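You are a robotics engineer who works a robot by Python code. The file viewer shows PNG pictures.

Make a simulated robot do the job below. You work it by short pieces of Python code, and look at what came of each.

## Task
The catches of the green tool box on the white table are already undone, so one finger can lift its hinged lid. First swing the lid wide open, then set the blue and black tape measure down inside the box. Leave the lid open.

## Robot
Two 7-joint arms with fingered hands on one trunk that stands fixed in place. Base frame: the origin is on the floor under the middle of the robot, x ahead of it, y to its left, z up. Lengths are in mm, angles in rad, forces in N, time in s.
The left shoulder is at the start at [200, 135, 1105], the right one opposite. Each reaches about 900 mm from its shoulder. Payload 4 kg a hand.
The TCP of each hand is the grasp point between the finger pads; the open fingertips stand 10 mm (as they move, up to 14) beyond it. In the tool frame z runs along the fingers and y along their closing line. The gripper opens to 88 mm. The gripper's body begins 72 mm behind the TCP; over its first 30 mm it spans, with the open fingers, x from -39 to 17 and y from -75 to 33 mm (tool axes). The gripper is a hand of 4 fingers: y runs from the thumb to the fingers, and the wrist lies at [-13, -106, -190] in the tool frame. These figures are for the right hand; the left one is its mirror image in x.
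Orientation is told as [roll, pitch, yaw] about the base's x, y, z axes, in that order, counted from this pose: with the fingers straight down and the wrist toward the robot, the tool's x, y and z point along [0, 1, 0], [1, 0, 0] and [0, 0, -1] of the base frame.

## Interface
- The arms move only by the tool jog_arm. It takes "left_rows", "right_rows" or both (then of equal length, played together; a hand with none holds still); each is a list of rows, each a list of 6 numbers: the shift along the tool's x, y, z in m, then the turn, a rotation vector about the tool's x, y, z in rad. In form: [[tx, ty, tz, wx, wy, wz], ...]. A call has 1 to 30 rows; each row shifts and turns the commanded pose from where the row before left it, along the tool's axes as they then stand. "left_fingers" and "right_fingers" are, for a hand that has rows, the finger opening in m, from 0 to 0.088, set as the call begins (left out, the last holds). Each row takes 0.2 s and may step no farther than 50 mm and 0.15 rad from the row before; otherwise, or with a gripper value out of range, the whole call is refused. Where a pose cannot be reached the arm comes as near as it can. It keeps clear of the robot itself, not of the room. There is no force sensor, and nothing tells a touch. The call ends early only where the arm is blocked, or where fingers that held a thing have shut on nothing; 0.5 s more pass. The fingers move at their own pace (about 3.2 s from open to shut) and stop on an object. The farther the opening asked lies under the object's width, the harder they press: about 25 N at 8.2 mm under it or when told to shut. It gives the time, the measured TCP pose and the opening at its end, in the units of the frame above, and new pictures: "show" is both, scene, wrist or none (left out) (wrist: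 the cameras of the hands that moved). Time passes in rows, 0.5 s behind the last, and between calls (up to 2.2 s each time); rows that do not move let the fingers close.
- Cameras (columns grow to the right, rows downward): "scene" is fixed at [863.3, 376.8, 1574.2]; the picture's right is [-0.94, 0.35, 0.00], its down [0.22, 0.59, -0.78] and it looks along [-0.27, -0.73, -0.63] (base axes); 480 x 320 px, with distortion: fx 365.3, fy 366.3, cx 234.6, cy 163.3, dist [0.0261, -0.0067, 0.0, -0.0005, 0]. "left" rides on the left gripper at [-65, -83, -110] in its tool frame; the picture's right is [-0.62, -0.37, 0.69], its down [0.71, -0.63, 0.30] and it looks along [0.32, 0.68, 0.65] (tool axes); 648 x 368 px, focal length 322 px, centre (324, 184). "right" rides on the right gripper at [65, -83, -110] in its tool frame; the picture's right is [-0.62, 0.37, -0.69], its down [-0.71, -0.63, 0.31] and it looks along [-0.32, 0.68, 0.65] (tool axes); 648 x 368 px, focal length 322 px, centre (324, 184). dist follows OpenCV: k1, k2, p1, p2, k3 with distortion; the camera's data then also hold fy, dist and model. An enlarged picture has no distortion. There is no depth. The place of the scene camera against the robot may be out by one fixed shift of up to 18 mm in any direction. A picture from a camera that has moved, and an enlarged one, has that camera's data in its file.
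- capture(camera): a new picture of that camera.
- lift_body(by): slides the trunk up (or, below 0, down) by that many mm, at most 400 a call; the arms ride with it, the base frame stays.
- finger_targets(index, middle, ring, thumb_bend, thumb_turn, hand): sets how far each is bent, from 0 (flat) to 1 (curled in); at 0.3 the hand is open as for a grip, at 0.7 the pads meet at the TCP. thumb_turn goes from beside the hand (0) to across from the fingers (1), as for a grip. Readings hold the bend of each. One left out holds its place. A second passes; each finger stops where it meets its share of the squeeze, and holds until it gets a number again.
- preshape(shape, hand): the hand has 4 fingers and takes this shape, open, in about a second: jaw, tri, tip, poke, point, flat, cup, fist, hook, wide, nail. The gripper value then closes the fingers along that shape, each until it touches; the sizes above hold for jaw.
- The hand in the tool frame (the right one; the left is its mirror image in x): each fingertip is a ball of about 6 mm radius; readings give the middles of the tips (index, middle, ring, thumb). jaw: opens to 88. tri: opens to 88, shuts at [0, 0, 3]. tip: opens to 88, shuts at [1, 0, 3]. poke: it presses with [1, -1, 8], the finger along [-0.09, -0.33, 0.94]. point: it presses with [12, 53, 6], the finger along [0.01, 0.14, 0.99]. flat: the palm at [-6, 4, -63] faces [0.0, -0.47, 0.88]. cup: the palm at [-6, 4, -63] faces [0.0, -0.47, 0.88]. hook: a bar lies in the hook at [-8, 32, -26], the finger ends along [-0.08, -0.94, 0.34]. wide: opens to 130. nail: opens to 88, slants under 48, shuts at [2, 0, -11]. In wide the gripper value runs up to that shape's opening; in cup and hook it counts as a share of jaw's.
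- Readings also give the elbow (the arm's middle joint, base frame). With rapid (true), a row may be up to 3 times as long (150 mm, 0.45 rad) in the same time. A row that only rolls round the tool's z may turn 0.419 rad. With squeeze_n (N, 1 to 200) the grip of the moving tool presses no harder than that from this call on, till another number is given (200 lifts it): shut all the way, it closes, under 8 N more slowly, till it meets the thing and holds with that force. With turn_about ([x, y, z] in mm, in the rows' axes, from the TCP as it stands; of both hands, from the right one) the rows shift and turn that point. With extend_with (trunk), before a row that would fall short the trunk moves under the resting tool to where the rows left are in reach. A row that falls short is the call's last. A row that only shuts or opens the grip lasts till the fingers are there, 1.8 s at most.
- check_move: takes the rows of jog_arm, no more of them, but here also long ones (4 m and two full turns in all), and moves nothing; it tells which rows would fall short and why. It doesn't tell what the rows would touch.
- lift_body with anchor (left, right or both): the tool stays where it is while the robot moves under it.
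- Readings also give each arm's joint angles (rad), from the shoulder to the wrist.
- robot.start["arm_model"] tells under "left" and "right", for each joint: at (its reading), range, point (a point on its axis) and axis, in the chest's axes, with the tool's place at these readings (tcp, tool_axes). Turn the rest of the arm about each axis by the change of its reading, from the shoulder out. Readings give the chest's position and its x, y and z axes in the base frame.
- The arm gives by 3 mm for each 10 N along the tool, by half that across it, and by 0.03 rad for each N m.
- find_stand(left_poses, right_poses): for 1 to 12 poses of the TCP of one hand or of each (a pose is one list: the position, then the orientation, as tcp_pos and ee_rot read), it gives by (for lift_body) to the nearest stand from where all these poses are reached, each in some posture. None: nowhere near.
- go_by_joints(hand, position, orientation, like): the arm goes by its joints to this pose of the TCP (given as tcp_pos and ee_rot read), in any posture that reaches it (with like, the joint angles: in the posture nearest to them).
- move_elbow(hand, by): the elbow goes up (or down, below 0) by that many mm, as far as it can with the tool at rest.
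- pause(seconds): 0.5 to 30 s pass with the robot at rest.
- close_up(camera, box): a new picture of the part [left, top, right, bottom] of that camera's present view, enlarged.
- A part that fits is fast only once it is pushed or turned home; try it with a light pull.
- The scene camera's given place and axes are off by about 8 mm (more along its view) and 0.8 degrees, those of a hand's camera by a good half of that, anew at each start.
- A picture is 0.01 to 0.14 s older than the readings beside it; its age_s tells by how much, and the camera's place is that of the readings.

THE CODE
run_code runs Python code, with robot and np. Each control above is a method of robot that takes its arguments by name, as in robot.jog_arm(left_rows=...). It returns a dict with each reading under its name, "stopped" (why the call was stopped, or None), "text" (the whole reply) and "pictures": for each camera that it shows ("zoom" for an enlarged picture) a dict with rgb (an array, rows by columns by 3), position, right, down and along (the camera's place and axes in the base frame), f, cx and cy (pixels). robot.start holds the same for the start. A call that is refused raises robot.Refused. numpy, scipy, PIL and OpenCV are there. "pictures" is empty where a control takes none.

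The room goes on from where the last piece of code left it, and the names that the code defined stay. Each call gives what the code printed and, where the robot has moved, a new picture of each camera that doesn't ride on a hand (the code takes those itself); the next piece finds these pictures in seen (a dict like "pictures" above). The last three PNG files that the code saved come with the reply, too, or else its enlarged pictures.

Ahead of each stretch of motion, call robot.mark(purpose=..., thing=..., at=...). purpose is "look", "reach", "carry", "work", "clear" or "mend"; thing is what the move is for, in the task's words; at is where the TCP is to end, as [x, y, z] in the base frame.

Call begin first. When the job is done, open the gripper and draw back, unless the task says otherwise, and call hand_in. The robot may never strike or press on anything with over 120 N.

Request:
begin()

```text
The code runs in /workdir/runs/start0.
clock: 0.0
left_tcp_pos: [580.1, 75.9, 1235.2]
left_ee_rot: [0.0, 0.001, 0.0]
left_finger_gap: 87.6
left_shape: jaw
left_bend: [0.3, 0.3, 0.3, 0.3, 0.97]
left_fingertips: [[-5.0, 49.3, 1.8], [8.4, 50.4, 3.0], [23.5, 49.9, 0.0], [0.6, -49.7, 1.9]]
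left_joint angles: [-0.021, -0.222, 0.12, 2.026, -0.096, 0.696, 0.201]
left_elbow: [158.8, 132.7, 1464.6]
right_tcp_pos: [482.6, -412.6, 1252.5]
right_ee_rot: [0.0, 0.0, -0.001]
right_finger_gap: 87.7
right_shape: jaw
right_bend: [0.3, 0.3, 0.3, 0.3, 0.97]
right_fingertips: [[4.4, 49.7, 1.9], [-9.2, 49.7, 2.9], [-23.1, 50.0, -0.2], [0.1, -50.3, 1.0]]
right_joint angles: [0.916, -0.051, -0.105, 1.812, 0.611, 1.093, -1.229]
right_elbow: [205.0, -150.6, 1467.5]
trunk travel left (down, up): [-560.0, 210.0]
chest position: [202.2, -0.2, 1104.8]
chest axes: [[1.0, -0.0002, -0.001], [0.0002, 1.0, 0.0002], [0.001, -0.0002, 1.0]]
at 0 s; pictures: scene
```

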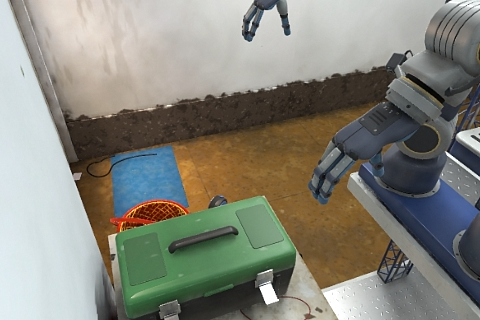

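```python
from PIL import Image
import json
def save(p,name,scale=1):
    im=Image.fromarray(np.asarray(p['rgb']).astype(np.uint8))
    if scale!=1: im=im.resize((int(im.width*scale),int(im.height*scale)),Image.LANCZOS)
    im.save(name)
print(robot.start.keys())
print(robot.start['arm_model'])
z=robot.close_up(camera='scene',box=[90,160,330,320])
print(z['text']); print({k:v for k,v in z['pictures']['zoom'].items() if k!='rgb'}, z['pictures']['zoom']['rgb'].shape)
save(z['pictures']['zoom'],'z0.png')
l=robot.capture(camera='left'); r=robot.capture(camera='right')
save(l['pictures']['left'],'l0.png',1.5); save(r['pictures']['right'],'r0.png',1.5)
print({k:v for k,v in l['pictures']['left'].items() if k!='rgb'})
print({k:v for k,v in r['pictures']['right'].items() if k!='rgb'})
```

```text
dict_keys(['stopped', 'text', 'clock', 'left_tcp_pos', 'left_ee_rot', 'left_finger_gap', 'left_shape', 'left_bend', 'left_fingertips', 'left_joint angles', 'left_elbow', 'right_tcp_pos', 'right_ee_rot', 'right_finger_gap', 'right_shape', 'right_bend', 'right_fingertips', 'right_joint angles', 'right_elbow', 'trunk travel left (down, up)', 'chest position', 'chest axes', 'pictures', 'arm_model'])
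{'left': {'at': [-0.02147, -0.22166, 0.11973, 2.02703, -0.09652, 0.69691, 0.20054], 'range': [[-2.16421, 2.16421], [-1.46608, 2.05949], [-2.56563, 2.56563], [0.03491, 2.56563], [-2.86234, 2.86234], [-2.00713, 2.00713], [-3.00197, 3.00197]], 'point': [[-1.0, 135.2, -149.5], [-1.1, 135.2, 0.5], [-25.0, 135.7, 105.9], [-45.0, 131.8, 360.1], [62.0, 116.6, 372.2], [271.6, 88.8, 321.6], [313.7, 88.7, 265.8]], 'axis': [[-0.001, 0.0002, 1.0], [0.0214, 0.9998, -0.0002], [0.2208, -0.0049, -0.9753], [0.1378, 0.9901, 0.0262], [-0.964, 0.128, 0.2329], [0.1591, 0.98, 0.1198], [-0.6026, 0.0002, 0.798]], 'slides': [False, False, False, False, False, False, False], 'tcp': [377.7, 76.1, 131.9], 'tool_axes': [[0.0001, 1.0, -0.0002], [1.0, -0.0001, 0.001], [0.001, -0.0002, -1.0]]}, 'right': {'at': [0.91577, -0.05149, -0.10472, 1.81235, 0.61017, 1.09188, -1.22924], 'range': [[-2.16421, 2.16421], [-1.46608, 2.05949], [-2.56563, 2.56563], [0.03491, 2.56563], [-2.86234, 2.86234], [-2.00713, 2.00713], [-3.00197, 3.00197]], 'point': [[-1.0, -134.8, -149.5], [-1.1, -134.8, 0.5], [-4.6, -130.4, 108.5], [6.5, -151.5, 362.3], [62.6, -243.1, 379.4], [174.5, -424.9, 338.4], [216.7, -424.9, 282.6]], 'axis': [[0.001, -0.0002, -1.0], [0.7931, 0.6092, 0.0007], [-0.0324, 0.041, 0.9986], [0.8523, 0.5231, 0.0061], [0.5147, -0.8364, -0.1885], [0.752, 0.3348, 0.5678], [0.6027, -0.0003, -0.798]], 'slides': [False, False, False, False, False, False, False], 'tcp': [280.6, -412.4, 148.7], 'tool_axes': [[0.0003, 1.0, -0.0002], [1.0, -0.0003, 0.0011], [0.0011, -0.0002, -1.0]]}}
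2.01 times; it has an f, cx and cy of its own
{'position': array([ 863.3,  376.8, 1574.2]), 'right': array([-0.9362,  0.3515,  0.    ]), 'down': array([ 0.2206,  0.5876, -0.7785]), 'along': array([-0.2736, -0.7289, -0.6276]), 'f': 733.0, 'cx': 288.7, 'cy': 7.2, 'age_s': 0.047} (320, 480, 3)
{'position': array([ 497.5,    9.6, 1345.3]), 'right': array([-0.3694, -0.6189, -0.6932]), 'down': array([-0.63  ,  0.7151, -0.3028]), 'along': array([ 0.683 ,  0.3249, -0.6542]), 'f': 322.4, 'cx': 324.0, 'cy': 184.0, 'age_s': 0.046}
{'position': array([ 399.4, -347.6, 1361.4]), 'right': array([ 0.3681, -0.6205,  0.6924]), 'down': array([-0.6312, -0.7136, -0.304 ]), 'along': array([ 0.6828, -0.3252, -0.6543]), 'f': 322.4, 'cx': 324.0, 'cy': 184.0, 'age_s': 0.045}
at 0 s; pictures: z0.png, l0.png, r0.png
```

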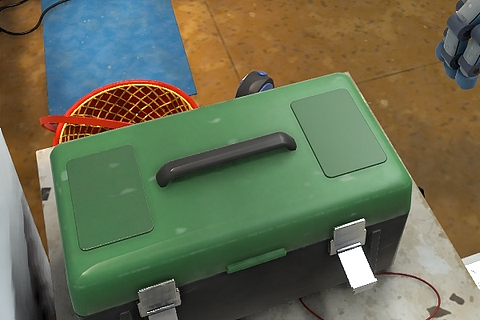

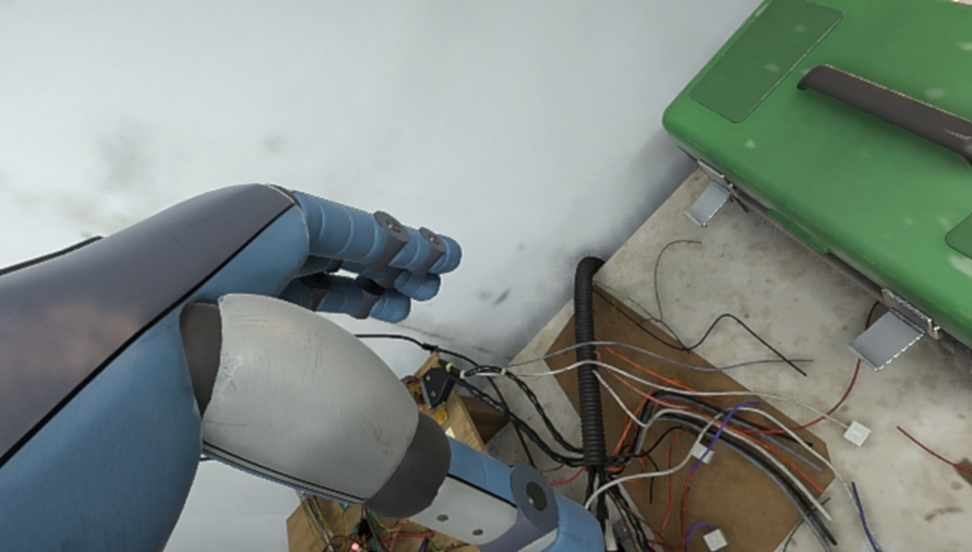

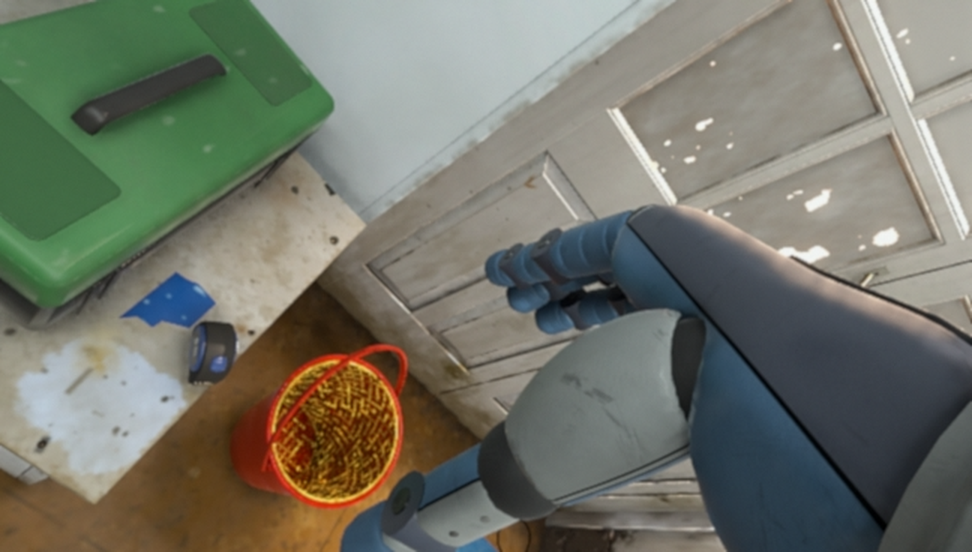

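```python
P={}
P['l0']=l['pictures']['left']; P['r0']=r['pictures']['right']; P['z0']=z['pictures']['zoom']
def zoom(cam,box,name,scale=2):
    z=robot.close_up(camera=cam,box=box); p=z['pictures']['zoom']; P[name]=p; save(p,name+'.png',scale); print(name,p['rgb'].shape,p['f'],p['cx'],p['cy']); return p
zoom('scene',[100,186,301,320],'s1',2.5)
zoom('right',[80,185,220,285],'r1',1.5)
zoom('right',[0,0,330,368],'r2',2.5)
```

```text
s1 (320, 480, 3) 874.9 320.9 -53.4
r1 (368, 648, 3) 1186.5 964.3 -3.7
r2 (368, 648, 3) 322.4 324.0 184.0
at 0 s; pictures: s1.png, r1.png, r2.png
```

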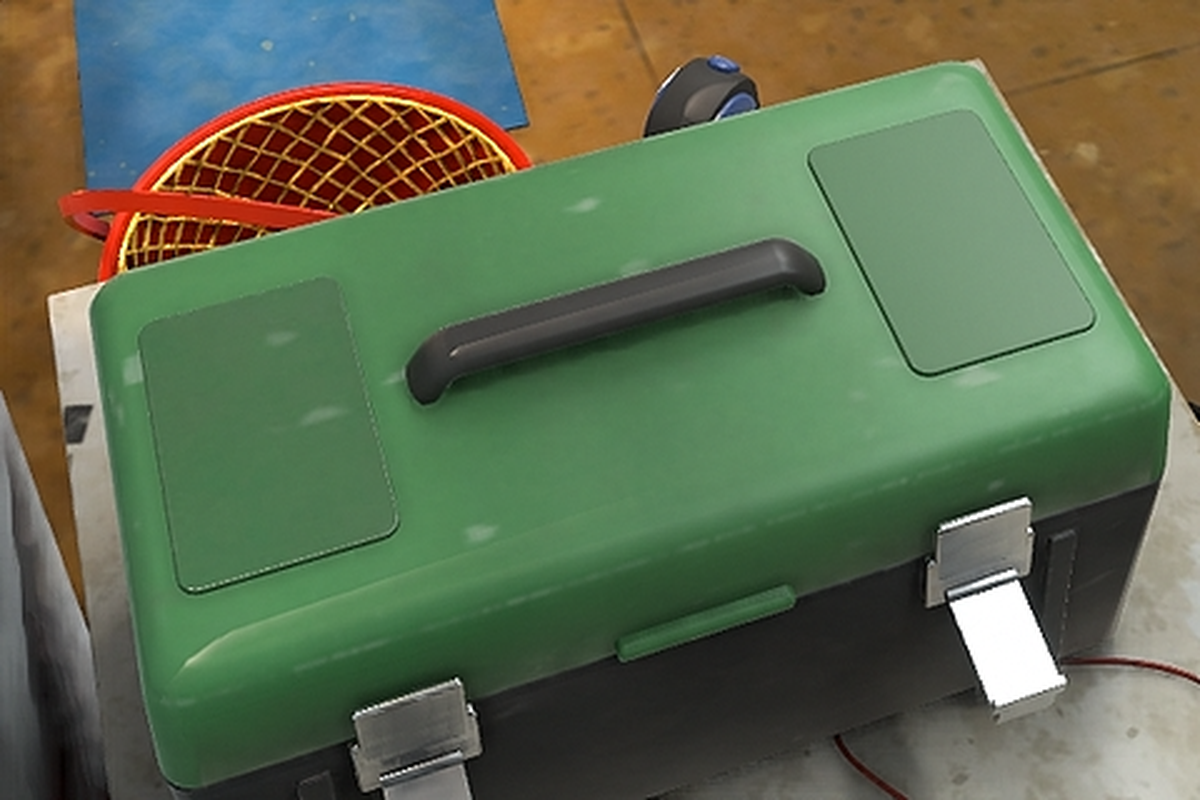

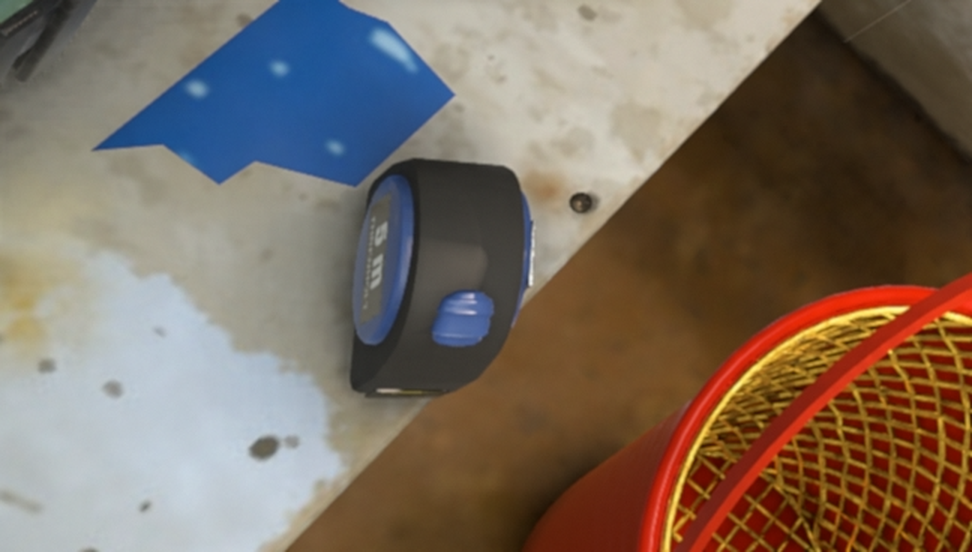

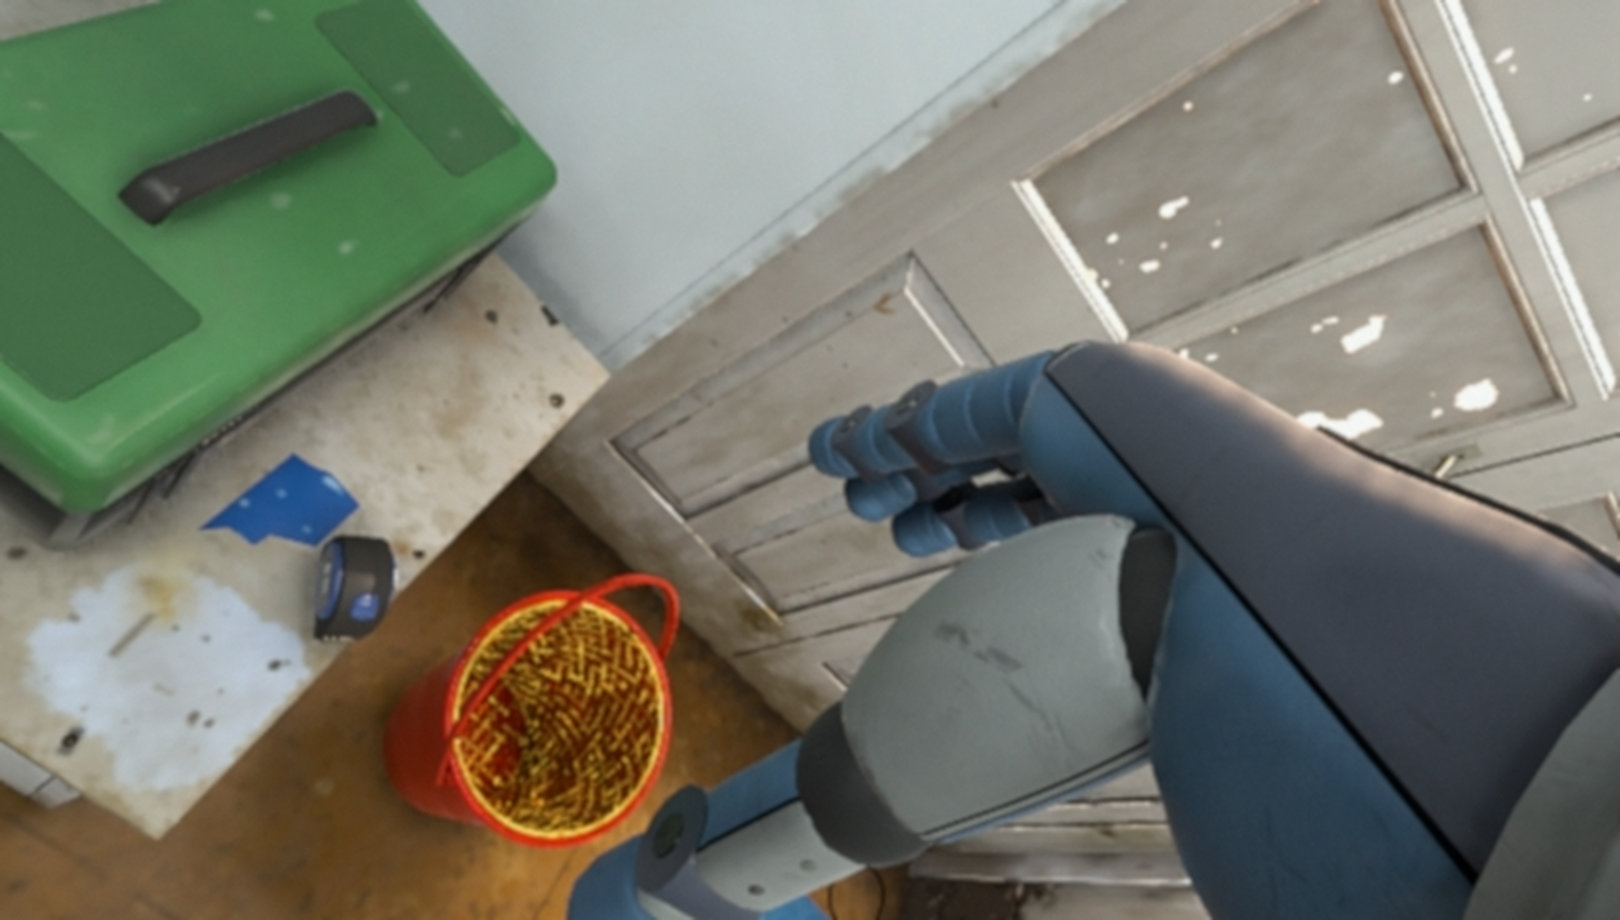

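```python
zoom('left',[420,0,648,130],'l1',2.5)
zoom('left',[420,120,648,250],'l2',2.5)
zoom('right',[0,0,235,133],'r3',2.5)
```

```text
l1 (368, 648, 3) 912.7 -269.2 520.9
l2 (368, 648, 3) 912.7 -269.2 181.2
r3 (368, 648, 3) 889.0 893.4 507.4
at 0 s; pictures: l1.png, l2.png, r3.png
```

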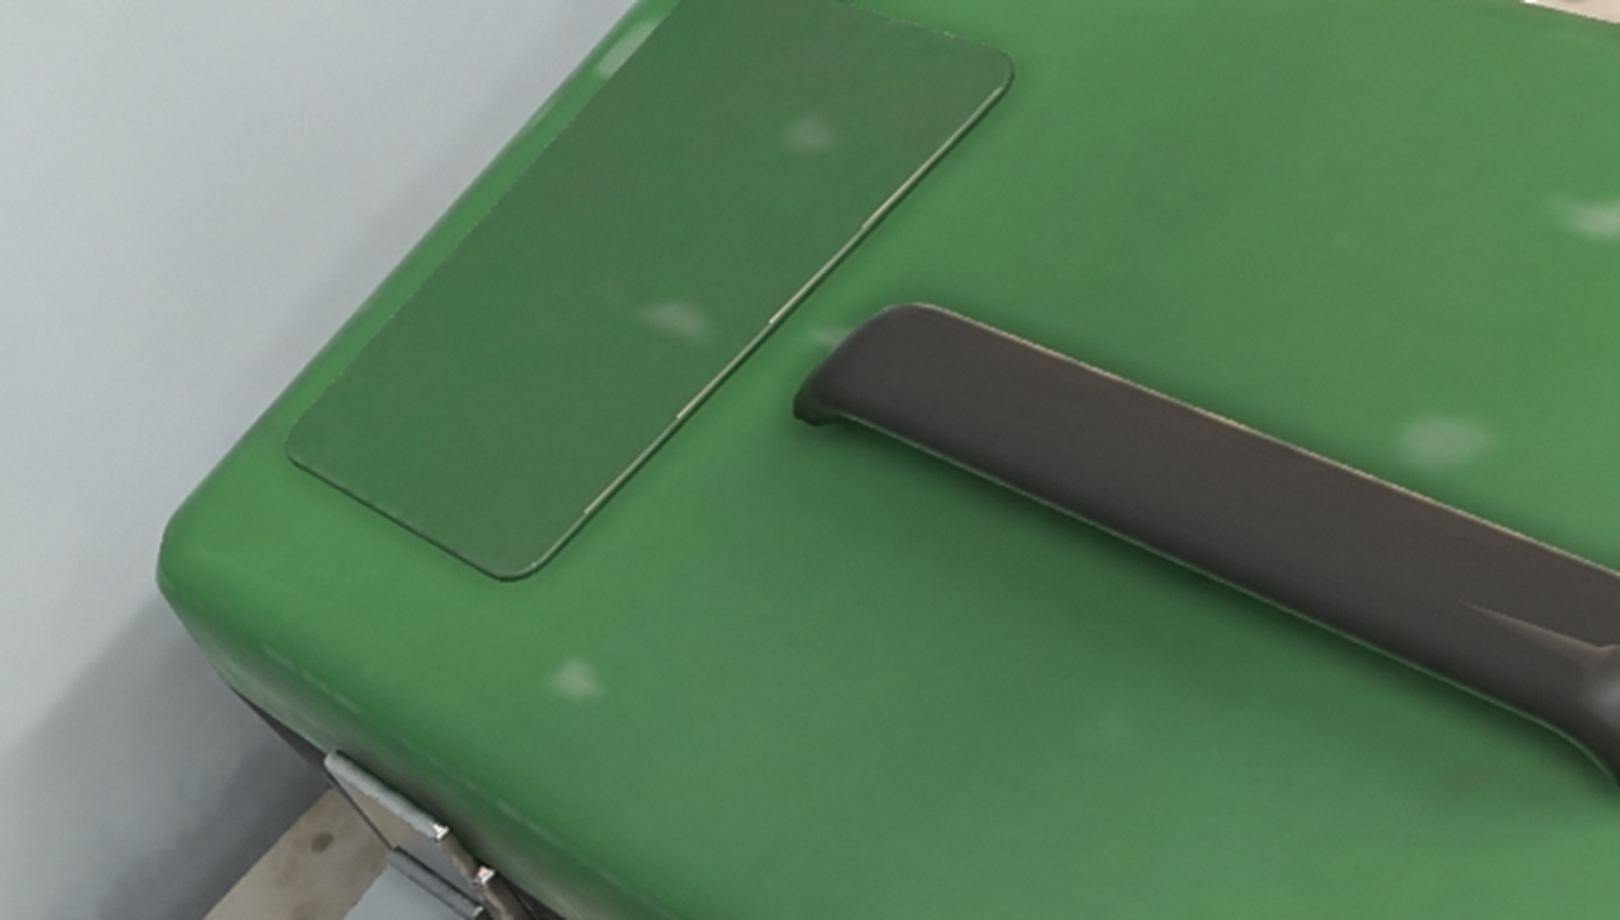

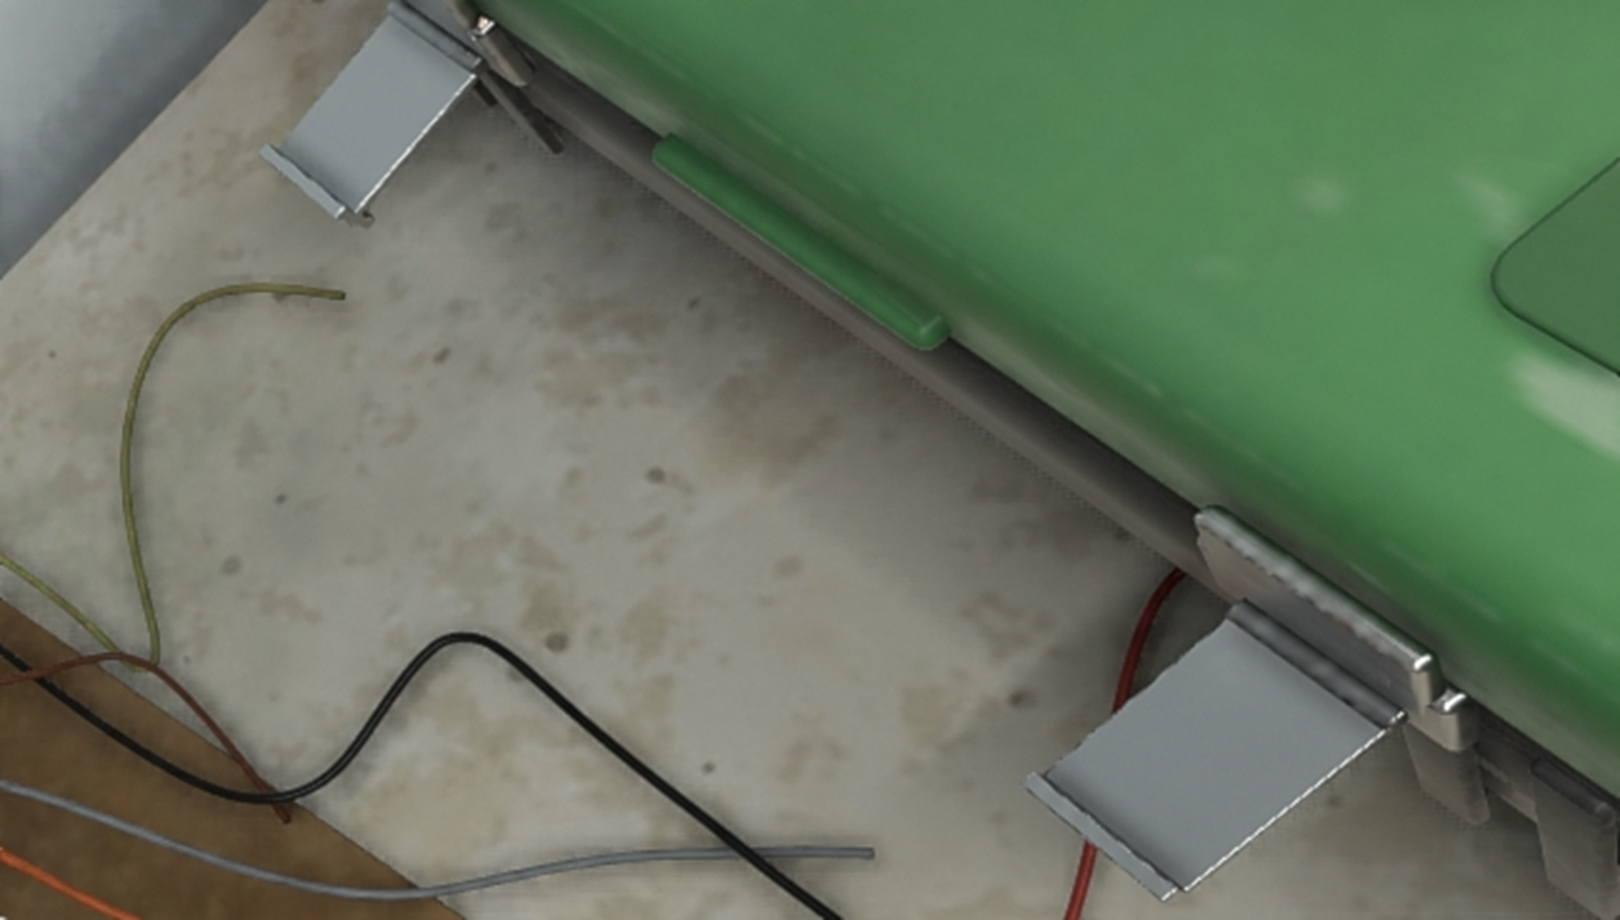

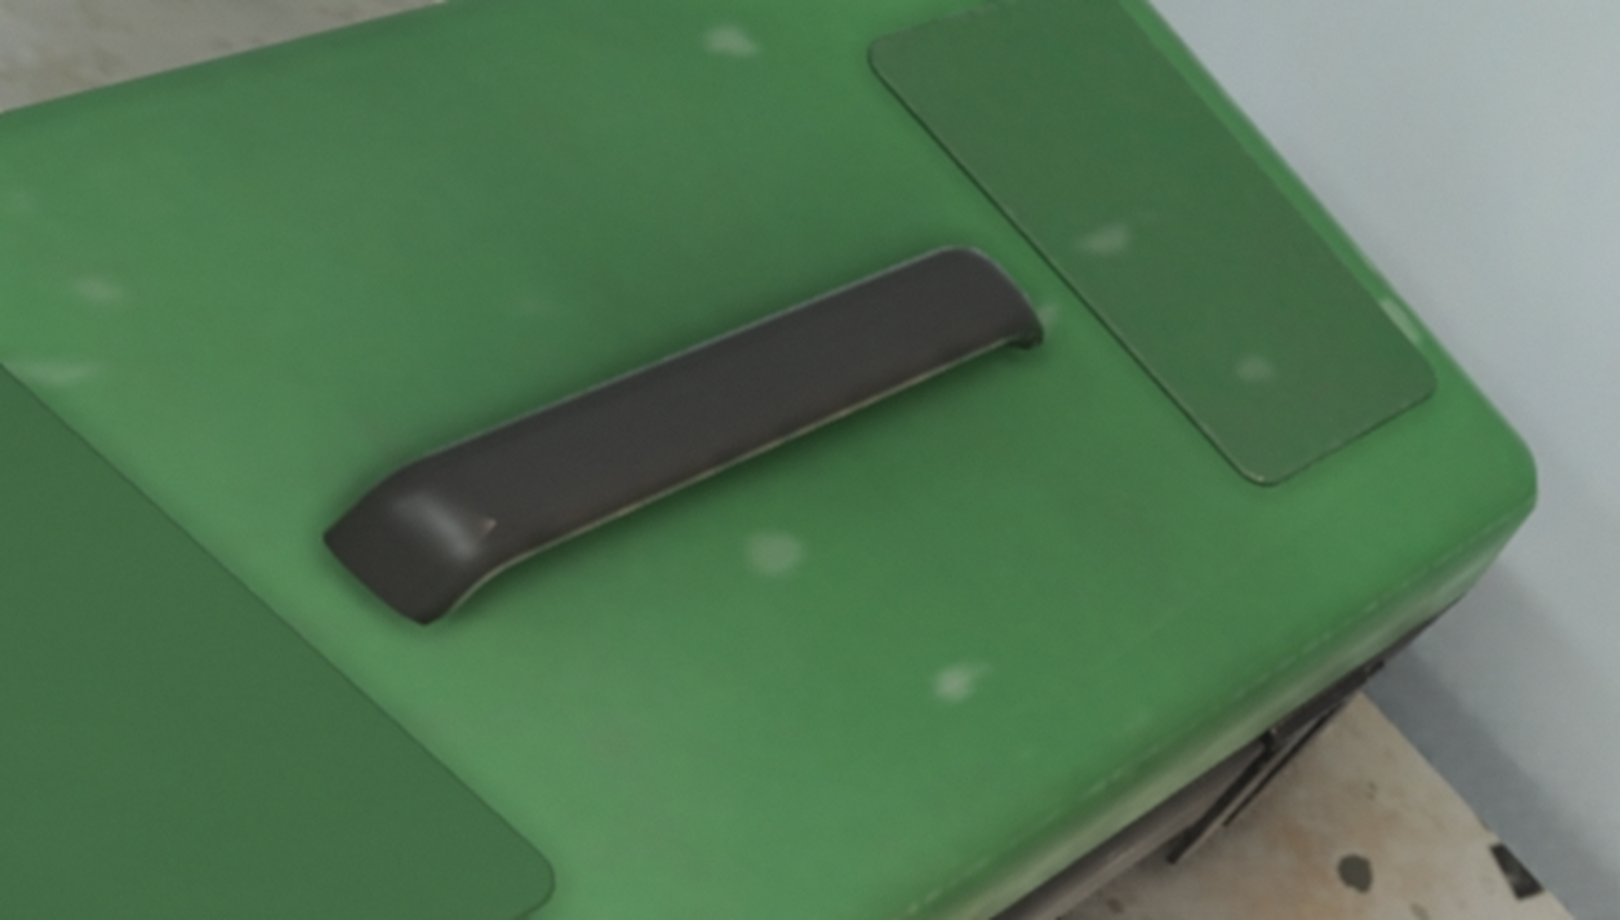

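```python
zoom('right',[0,95,250,237],'r4',2.5)
zoom('scene',[150,255,300,320],'s2',2.5)
zoom('left',[480,120,648,215],'l3',2.5)
```

```text
r4 (368, 648, 3) 835.5 839.7 230.6
s2 (320, 480, 3) 1172.3 270.3 -204.7
l3 (368, 648, 3) 1243.6 -601.7 247.6
at 0 s; pictures: r4.png, s2.png, l3.png
```

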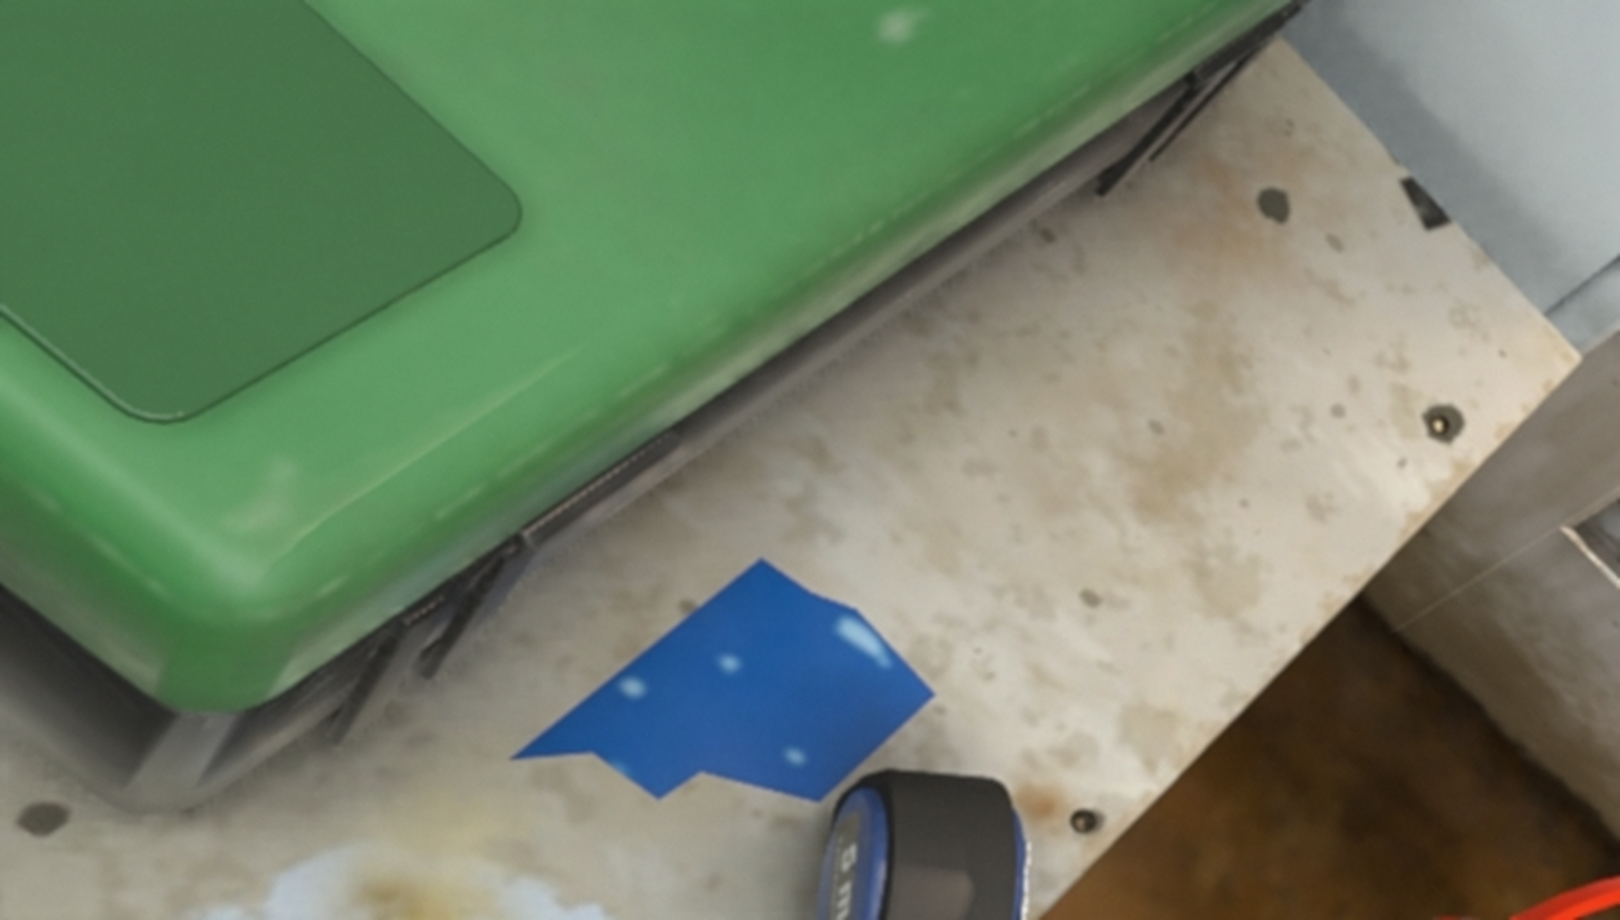

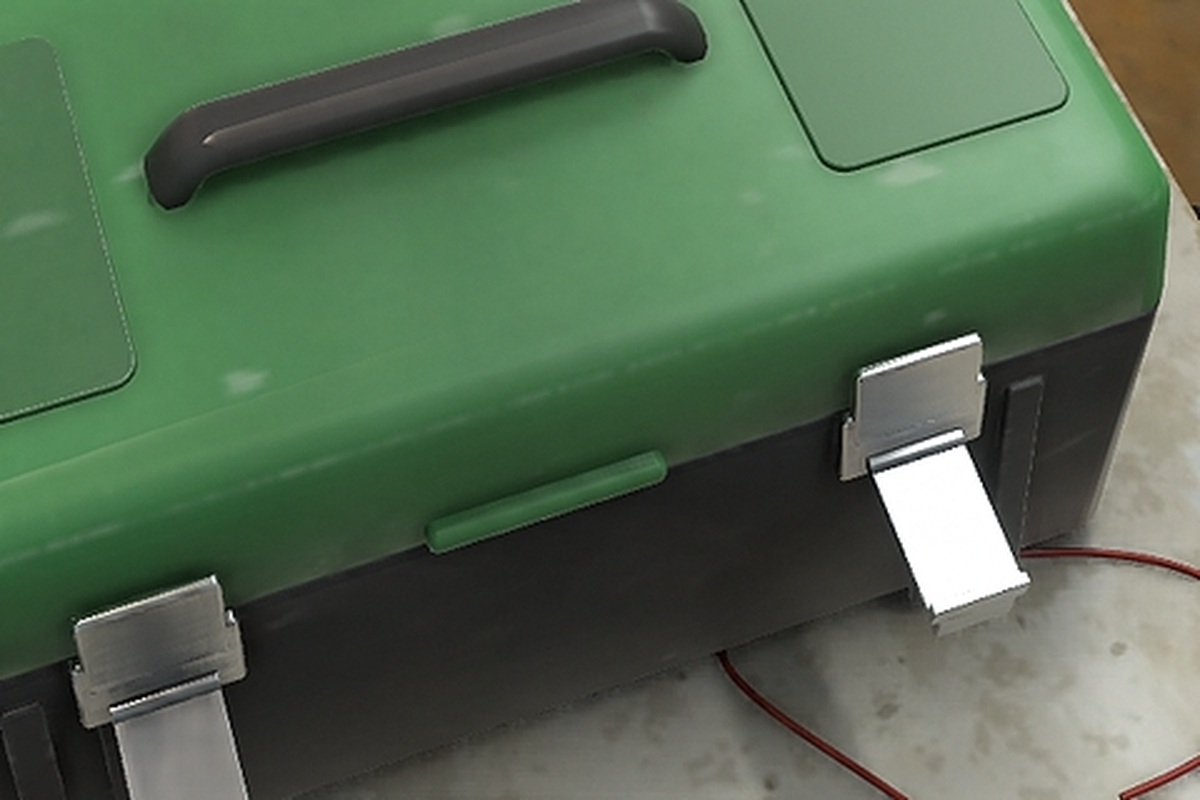

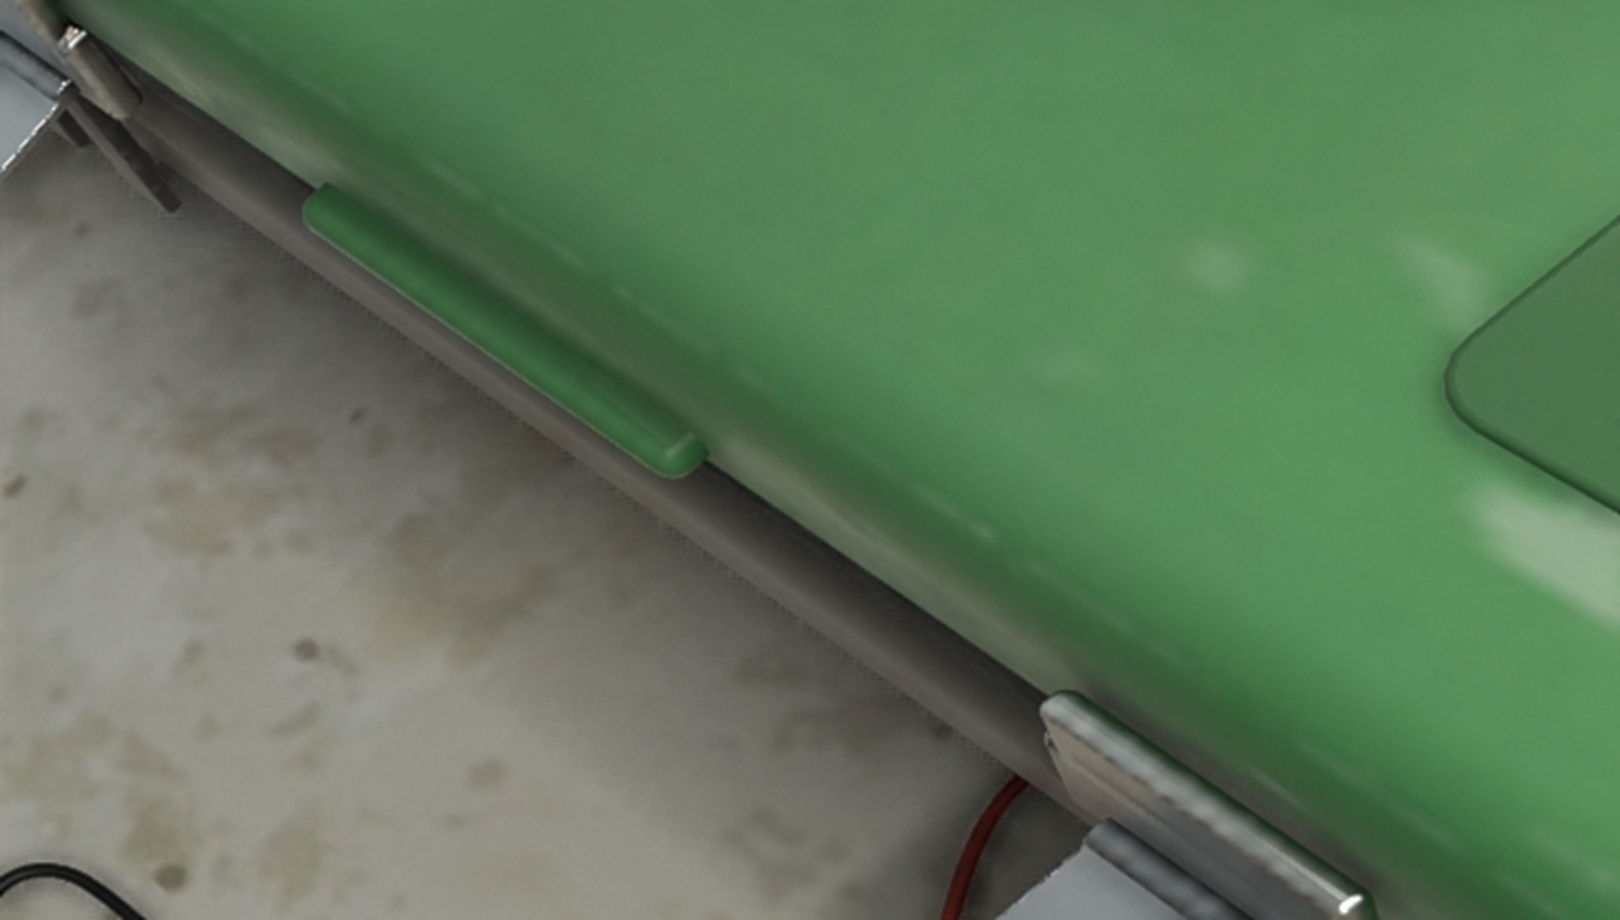

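```python
from scipy.spatial.transform import Rotation as Rot
from scipy.optimize import least_squares
np.set_printoptions(precision=3,suppress=True,linewidth=160)
SC={'s1':2.5,'s2':2.5,'l1':2.5,'l2':2.5,'l3':2.5,'r1':1.5,'r2':2.5,'r3':2.5,'r4':2.5,'l0':1.5,'r0':1.5}
corr={'s':np.zeros(6),'l':np.zeros(6),'r':np.zeros(6)}
def cam(n,corr_=None):
    p=P[n]; c=(corr_ or corr)[n[0]]
    R=np.array([p['right'],p['down'],p['along']]).T
    U,_,Vt=np.linalg.svd(R); R=U@Vt
    return p['position']+R@c[:3], R@Rot.from_rotvec(c[3:]).as_matrix(), p['f'],p['cx'],p['cy']
def ray(n,u,v,c=None):
    o,R,f,cx,cy=cam(n,c); s=SC[n]
    d=R@np.array([(u/s-cx)/f,(v/s-cy)/f,1]); return o,d/np.linalg.norm(d)
def proj(n,X,c=None):
    o,R,f,cx,cy=cam(n,c); q=(np.asarray(X)-o)@R
    return np.stack([q[...,0]/q[...,2]*f+cx,q[...,1]/q[...,2]*f+cy],-1)*SC[n]
def tri(obs,c=None):
    A=np.zeros((3,3));b=np.zeros(3);rs=[ray(*o,c) for o in obs]
    for o,d in rs:
        M=np.eye(3)-np.outer(d,d);A+=M;b+=M@o
    X=np.linalg.solve(A,b)
    return X,np.concatenate([np.cross(X-o,d) for o,d in rs])
def onz(n,u,v,z):
    o,d=ray(n,u,v); return o+d*(z-o[2])/d[2]
F={'A':[('s1',482,534),('l1',575,680),('r3',729,41)],
'B':[('s1',325,415),('l1',677,318),('r3',1106,239)],
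'C':[('s1',281,338),('l1',808,133),('r3',1254,369)],
'D':[('s1',583,205),('r3',955,683),('l1',1605,218)],
'E':[('s1',636,268),('l1',1443,442),('r3',774,553)],
'fpif':[('s1',396,531),('l1',510,578),('r3',870,50)],
'fpir':[('s1',335,279),('l1',1012,65),('r3',1266,483)],
'npir':[('s1',810,154),('r4',520,213)],
'npor':[('s1',972,112),('r4',165,418)],
'npif':[('s1',924,373),('l2',1495,280)],
'fpof':[('s1',186,590),('l1',288,452)],
'fpor':[('s1',141,329),('r3',1434,390)],
'tabfar':[('s2',433,545),('l3',308,212)],
'tabnear':[('s2',662,468),('l3',673,462)],
'tcfar':[('s1',48,296),('r4',1581,357)],
'tcnear':[('s1',978,59),('r2',160,838)],
'lt1':[('s2',1028,578),('l2',1168,897)],
'lt2':[('s2',932,615),('l2',1030,783)],
'lp1':[('s2',976,336),('l2',1424,660)],
'lp2':[('s2',862,371),('l2',1208,513)],
'lp3':[('s2',213,577),('l1',440,830)],
'lp4':[('s2',77,620),('l1',330,757)],
'btn':[('s1',724,65),('r1',463,317)],
}
for k,o in F.items():
    X,e=tri(o); print(k,X,np.linalg.norm(e).round(1))
def res(x):
    c={'s':x[:6],'l':x[6:12],'r':x[12:]}
    r=[tri(o,c)[1]/0.6 for o in F.values()]
    sg=np.array([5,5,8,.008,.008,.008]+[3,3,4,.005,.005,.005]*2)
    return np.concatenate(r+[x/sg])
s=least_squares(res,np.zeros(18),x_scale=[1,1,1,.002,.002,.002]*3)
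corr={'s':s.x[:6],'l':s.x[6:12],'r':s.x[12:]}; print(corr)
X3={}
for k,o in F.items():
    X,e=tri(o); X3[k]=X; print(k,X,np.linalg.norm(e).round(1))
```

```text
A [806.943 -97.316 880.815] 15.9
B [ 850.703 -167.315  883.724] 16.8
C [ 859.55  -209.699  883.434] 17.4
D [ 727.147 -238.582  880.367] 15.0
E [ 716.994 -198.019  880.866] 14.2
fpif [ 836.265 -108.238  882.156] 16.8
fpir [ 834.605 -234.029  882.606] 15.8
npir [ 623.93  -236.064  881.472] 8.0
npor [ 549.374 -235.402  882.686] 5.5
npif [ 631.49  -102.995  894.999] 3.0
fpof [ 909.696 -102.242  898.669] 5.6
fpor [ 906.251 -239.967  876.071] 13.3
tabfar [768.52  -56.323 848.238] 4.8
tabnear [701.712 -57.057 847.717] 4.7
tcfar [ 959.416 -434.409  699.806] 15.6
tcnear [ 447.949 -428.066  706.433] 8.6
lt1 [609.358  -7.795 815.007] 5.1
lt2 [638.711  -7.967 812.729] 5.4
lp1 [605.231 -58.892 859.013] 4.5
lp2 [641.407 -58.038 861.787] 4.2
lp3 [827.728 -57.838 864.563] 4.9
lp4 [863.678 -57.265 865.76 ] 5.2
btn [ 604.175 -412.527  766.999] 9.9
{'s': array([-0.285,  0.54 , -1.413, -0.007,  0.004, -0.012]), 'l': array([5.449, 1.686, 3.802, 0.   , 0.006, 0.004]), 'r': array([ 3.703, -3.525, -5.643,  0.009,  0.005,  0.004])}
A [805.501 -92.453 883.152] 0.6
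B [ 849.422 -162.295  885.182] 0.8
C [ 858.435 -204.622  884.423] 0.4
D [ 726.497 -233.136  881.461] 1.3
E [ 716.201 -192.573  882.568] 0.5
fpif [ 834.807 -103.392  884.212] 0.6
fpir [ 833.612 -228.85   883.498] 1.7
npir [ 627.515 -227.57   883.221] 0.4
npor [ 552.607 -227.403  883.731] 1.0
npif [ 627.185 -103.526  884.734] 0.7
fpof [ 909.072 -104.351  883.378] 0.9
fpor [ 909.182 -230.032  880.653] 1.0
tabfar [765.371 -57.017 834.797] 0.0
tabnear [697.749 -57.46  835.481] 0.1
tcfar [ 962.75  -424.058  702.634] 0.0
tcnear [ 450.523 -421.986  703.497] 0.1
lt1 [604.285  -7.292 803.978] 0.1
lt2 [633.879  -7.561 801.123] 0.3
lp1 [600.462 -58.903 848.728] 0.2
lp2 [636.937 -58.205 850.93 ] 0.1
lp3 [825.505 -58.867 850.344] 0.0
lp4 [862.048 -58.461 850.893] 0.3
btn [ 607.872 -405.403  765.847] 0.1
at 0 s; pictures: none, as the robot has not moved
```

```python
from PIL import ImageDraw
R0=np.array([[0,1,0],[1,0,0],[0,0,-1.]]).T
def Rof(rpy): return Rot.from_euler('xyz',rpy).as_matrix()@R0
def rpyof(R): return Rot.from_matrix(R@R0.T).as_euler('xyz')
st=robot.start
def tips(st,h):
    return np.array(st[h+'_tcp_pos'])+np.array(st[h+'_fingertips'])@Rof(st[h+'_ee_rot']).T
def overlay(n,pts=(),lines=(),balls=(),out=None):
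    im=Image.open(n+'.png').convert('RGB'); d=ImageDraw.Draw(im)
    for X in pts:
        u,v=proj(n,X); d.line([u-6,v,u+6,v],fill='red'); d.line([u,v-6,u,v+6],fill='red')
    for L in lines:
        d.line([tuple(proj(n,X)) for X in L],fill='yellow')
    o,R,f,cx,cy=cam(n)
    for X,r in balls:
        a=(X-o)/np.linalg.norm(X-o); e1=np.cross(a,[0,0,1]); e1/=np.linalg.norm(e1); e2=np.cross(a,e1)
        d.line([tuple(proj(n,X+r*(np.cos(t)*e1+np.sin(t)*e2))) for t in np.linspace(0,2*np.pi,40)],fill='red')
    im.save(out or n+'_o.png')
zoom('scene',[295,140,400,210],'s3',2.5); zoom('scene',[230,0,310,53],'s4',2.5); zoom('left',[200,130,376,230],'l4',2); SC.update(s3=2.5,s4=2.5,l4=2)
overlay('s3',balls=[(X,6) for X in tips(st,'left')]); overlay('s4',balls=[(X,6) for X in tips(st,'right')]); overlay('l4',balls=[(X,6) for X in tips(st,'left')])
```

```text
s3 (320, 480, 3) 1676.6 -276.5 106.5
s4 (320, 480, 3) 2198.1 27.4 977.3
l4 (368, 648, 3) 1186.5 456.5 198.7
at 0 s; pictures: s3_o.png, s4_o.png, l4_o.png
```

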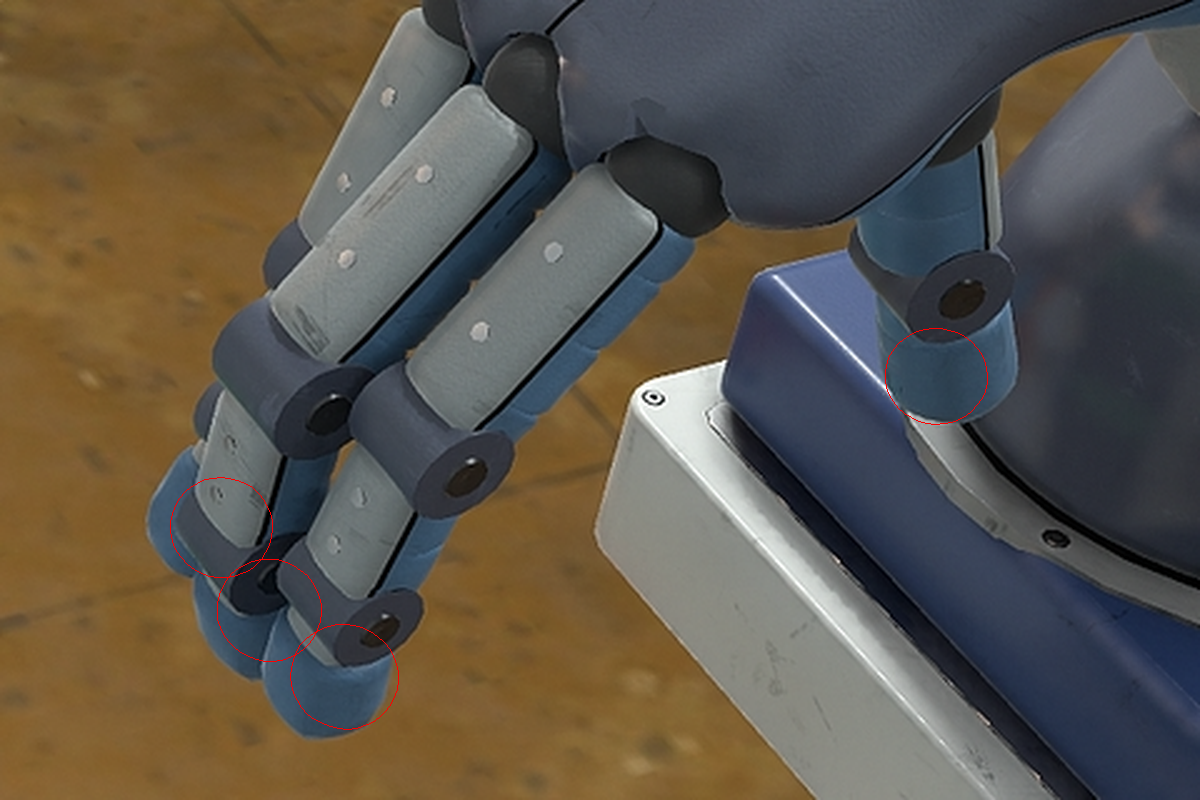

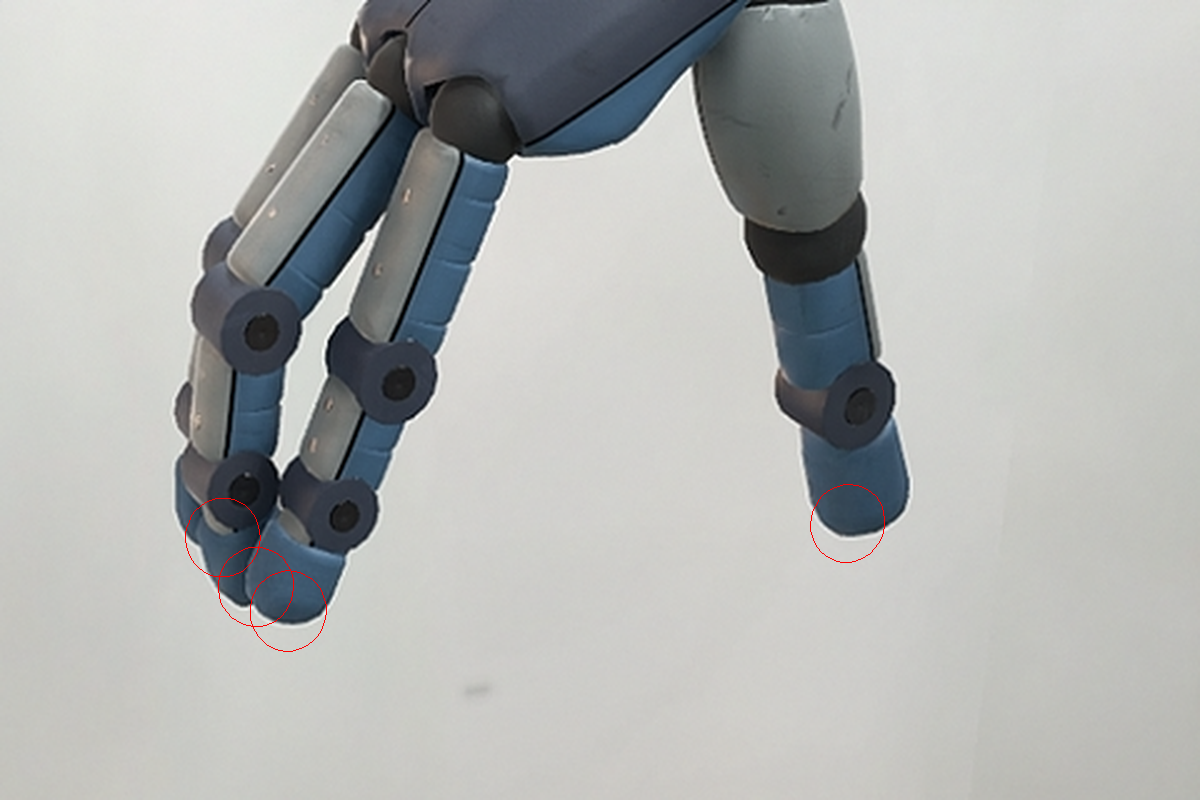

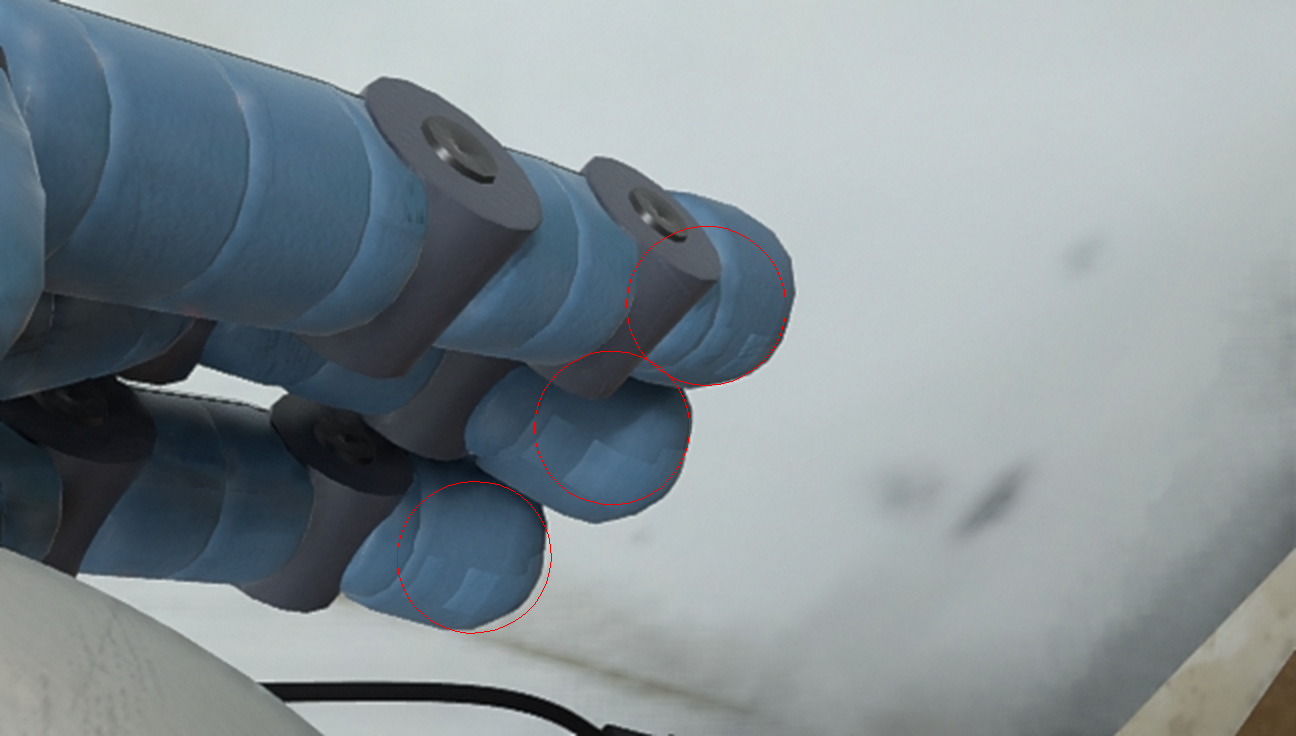

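```python
zoom('right',[272,130,448,230],'r5',2); SC['r5']=2
overlay('r5',balls=[(X,6) for X in tips(st,'right')])
zoom('scene',[240,0,480,210],'s5',2.5); SC['s5']=2.5
zoom('scene',[190,180,250,220],'s6',2.5); SC['s6']=2.5
```

```text
r5 (368, 648, 3) 1186.5 191.5 198.7
s5 (320, 480, 3) 560.2 103.9 248.5
s6 (320, 480, 3) 2926.7 356.8 -133.1
at 0 s; pictures: r5_o.png, s5.png, s6.png
```

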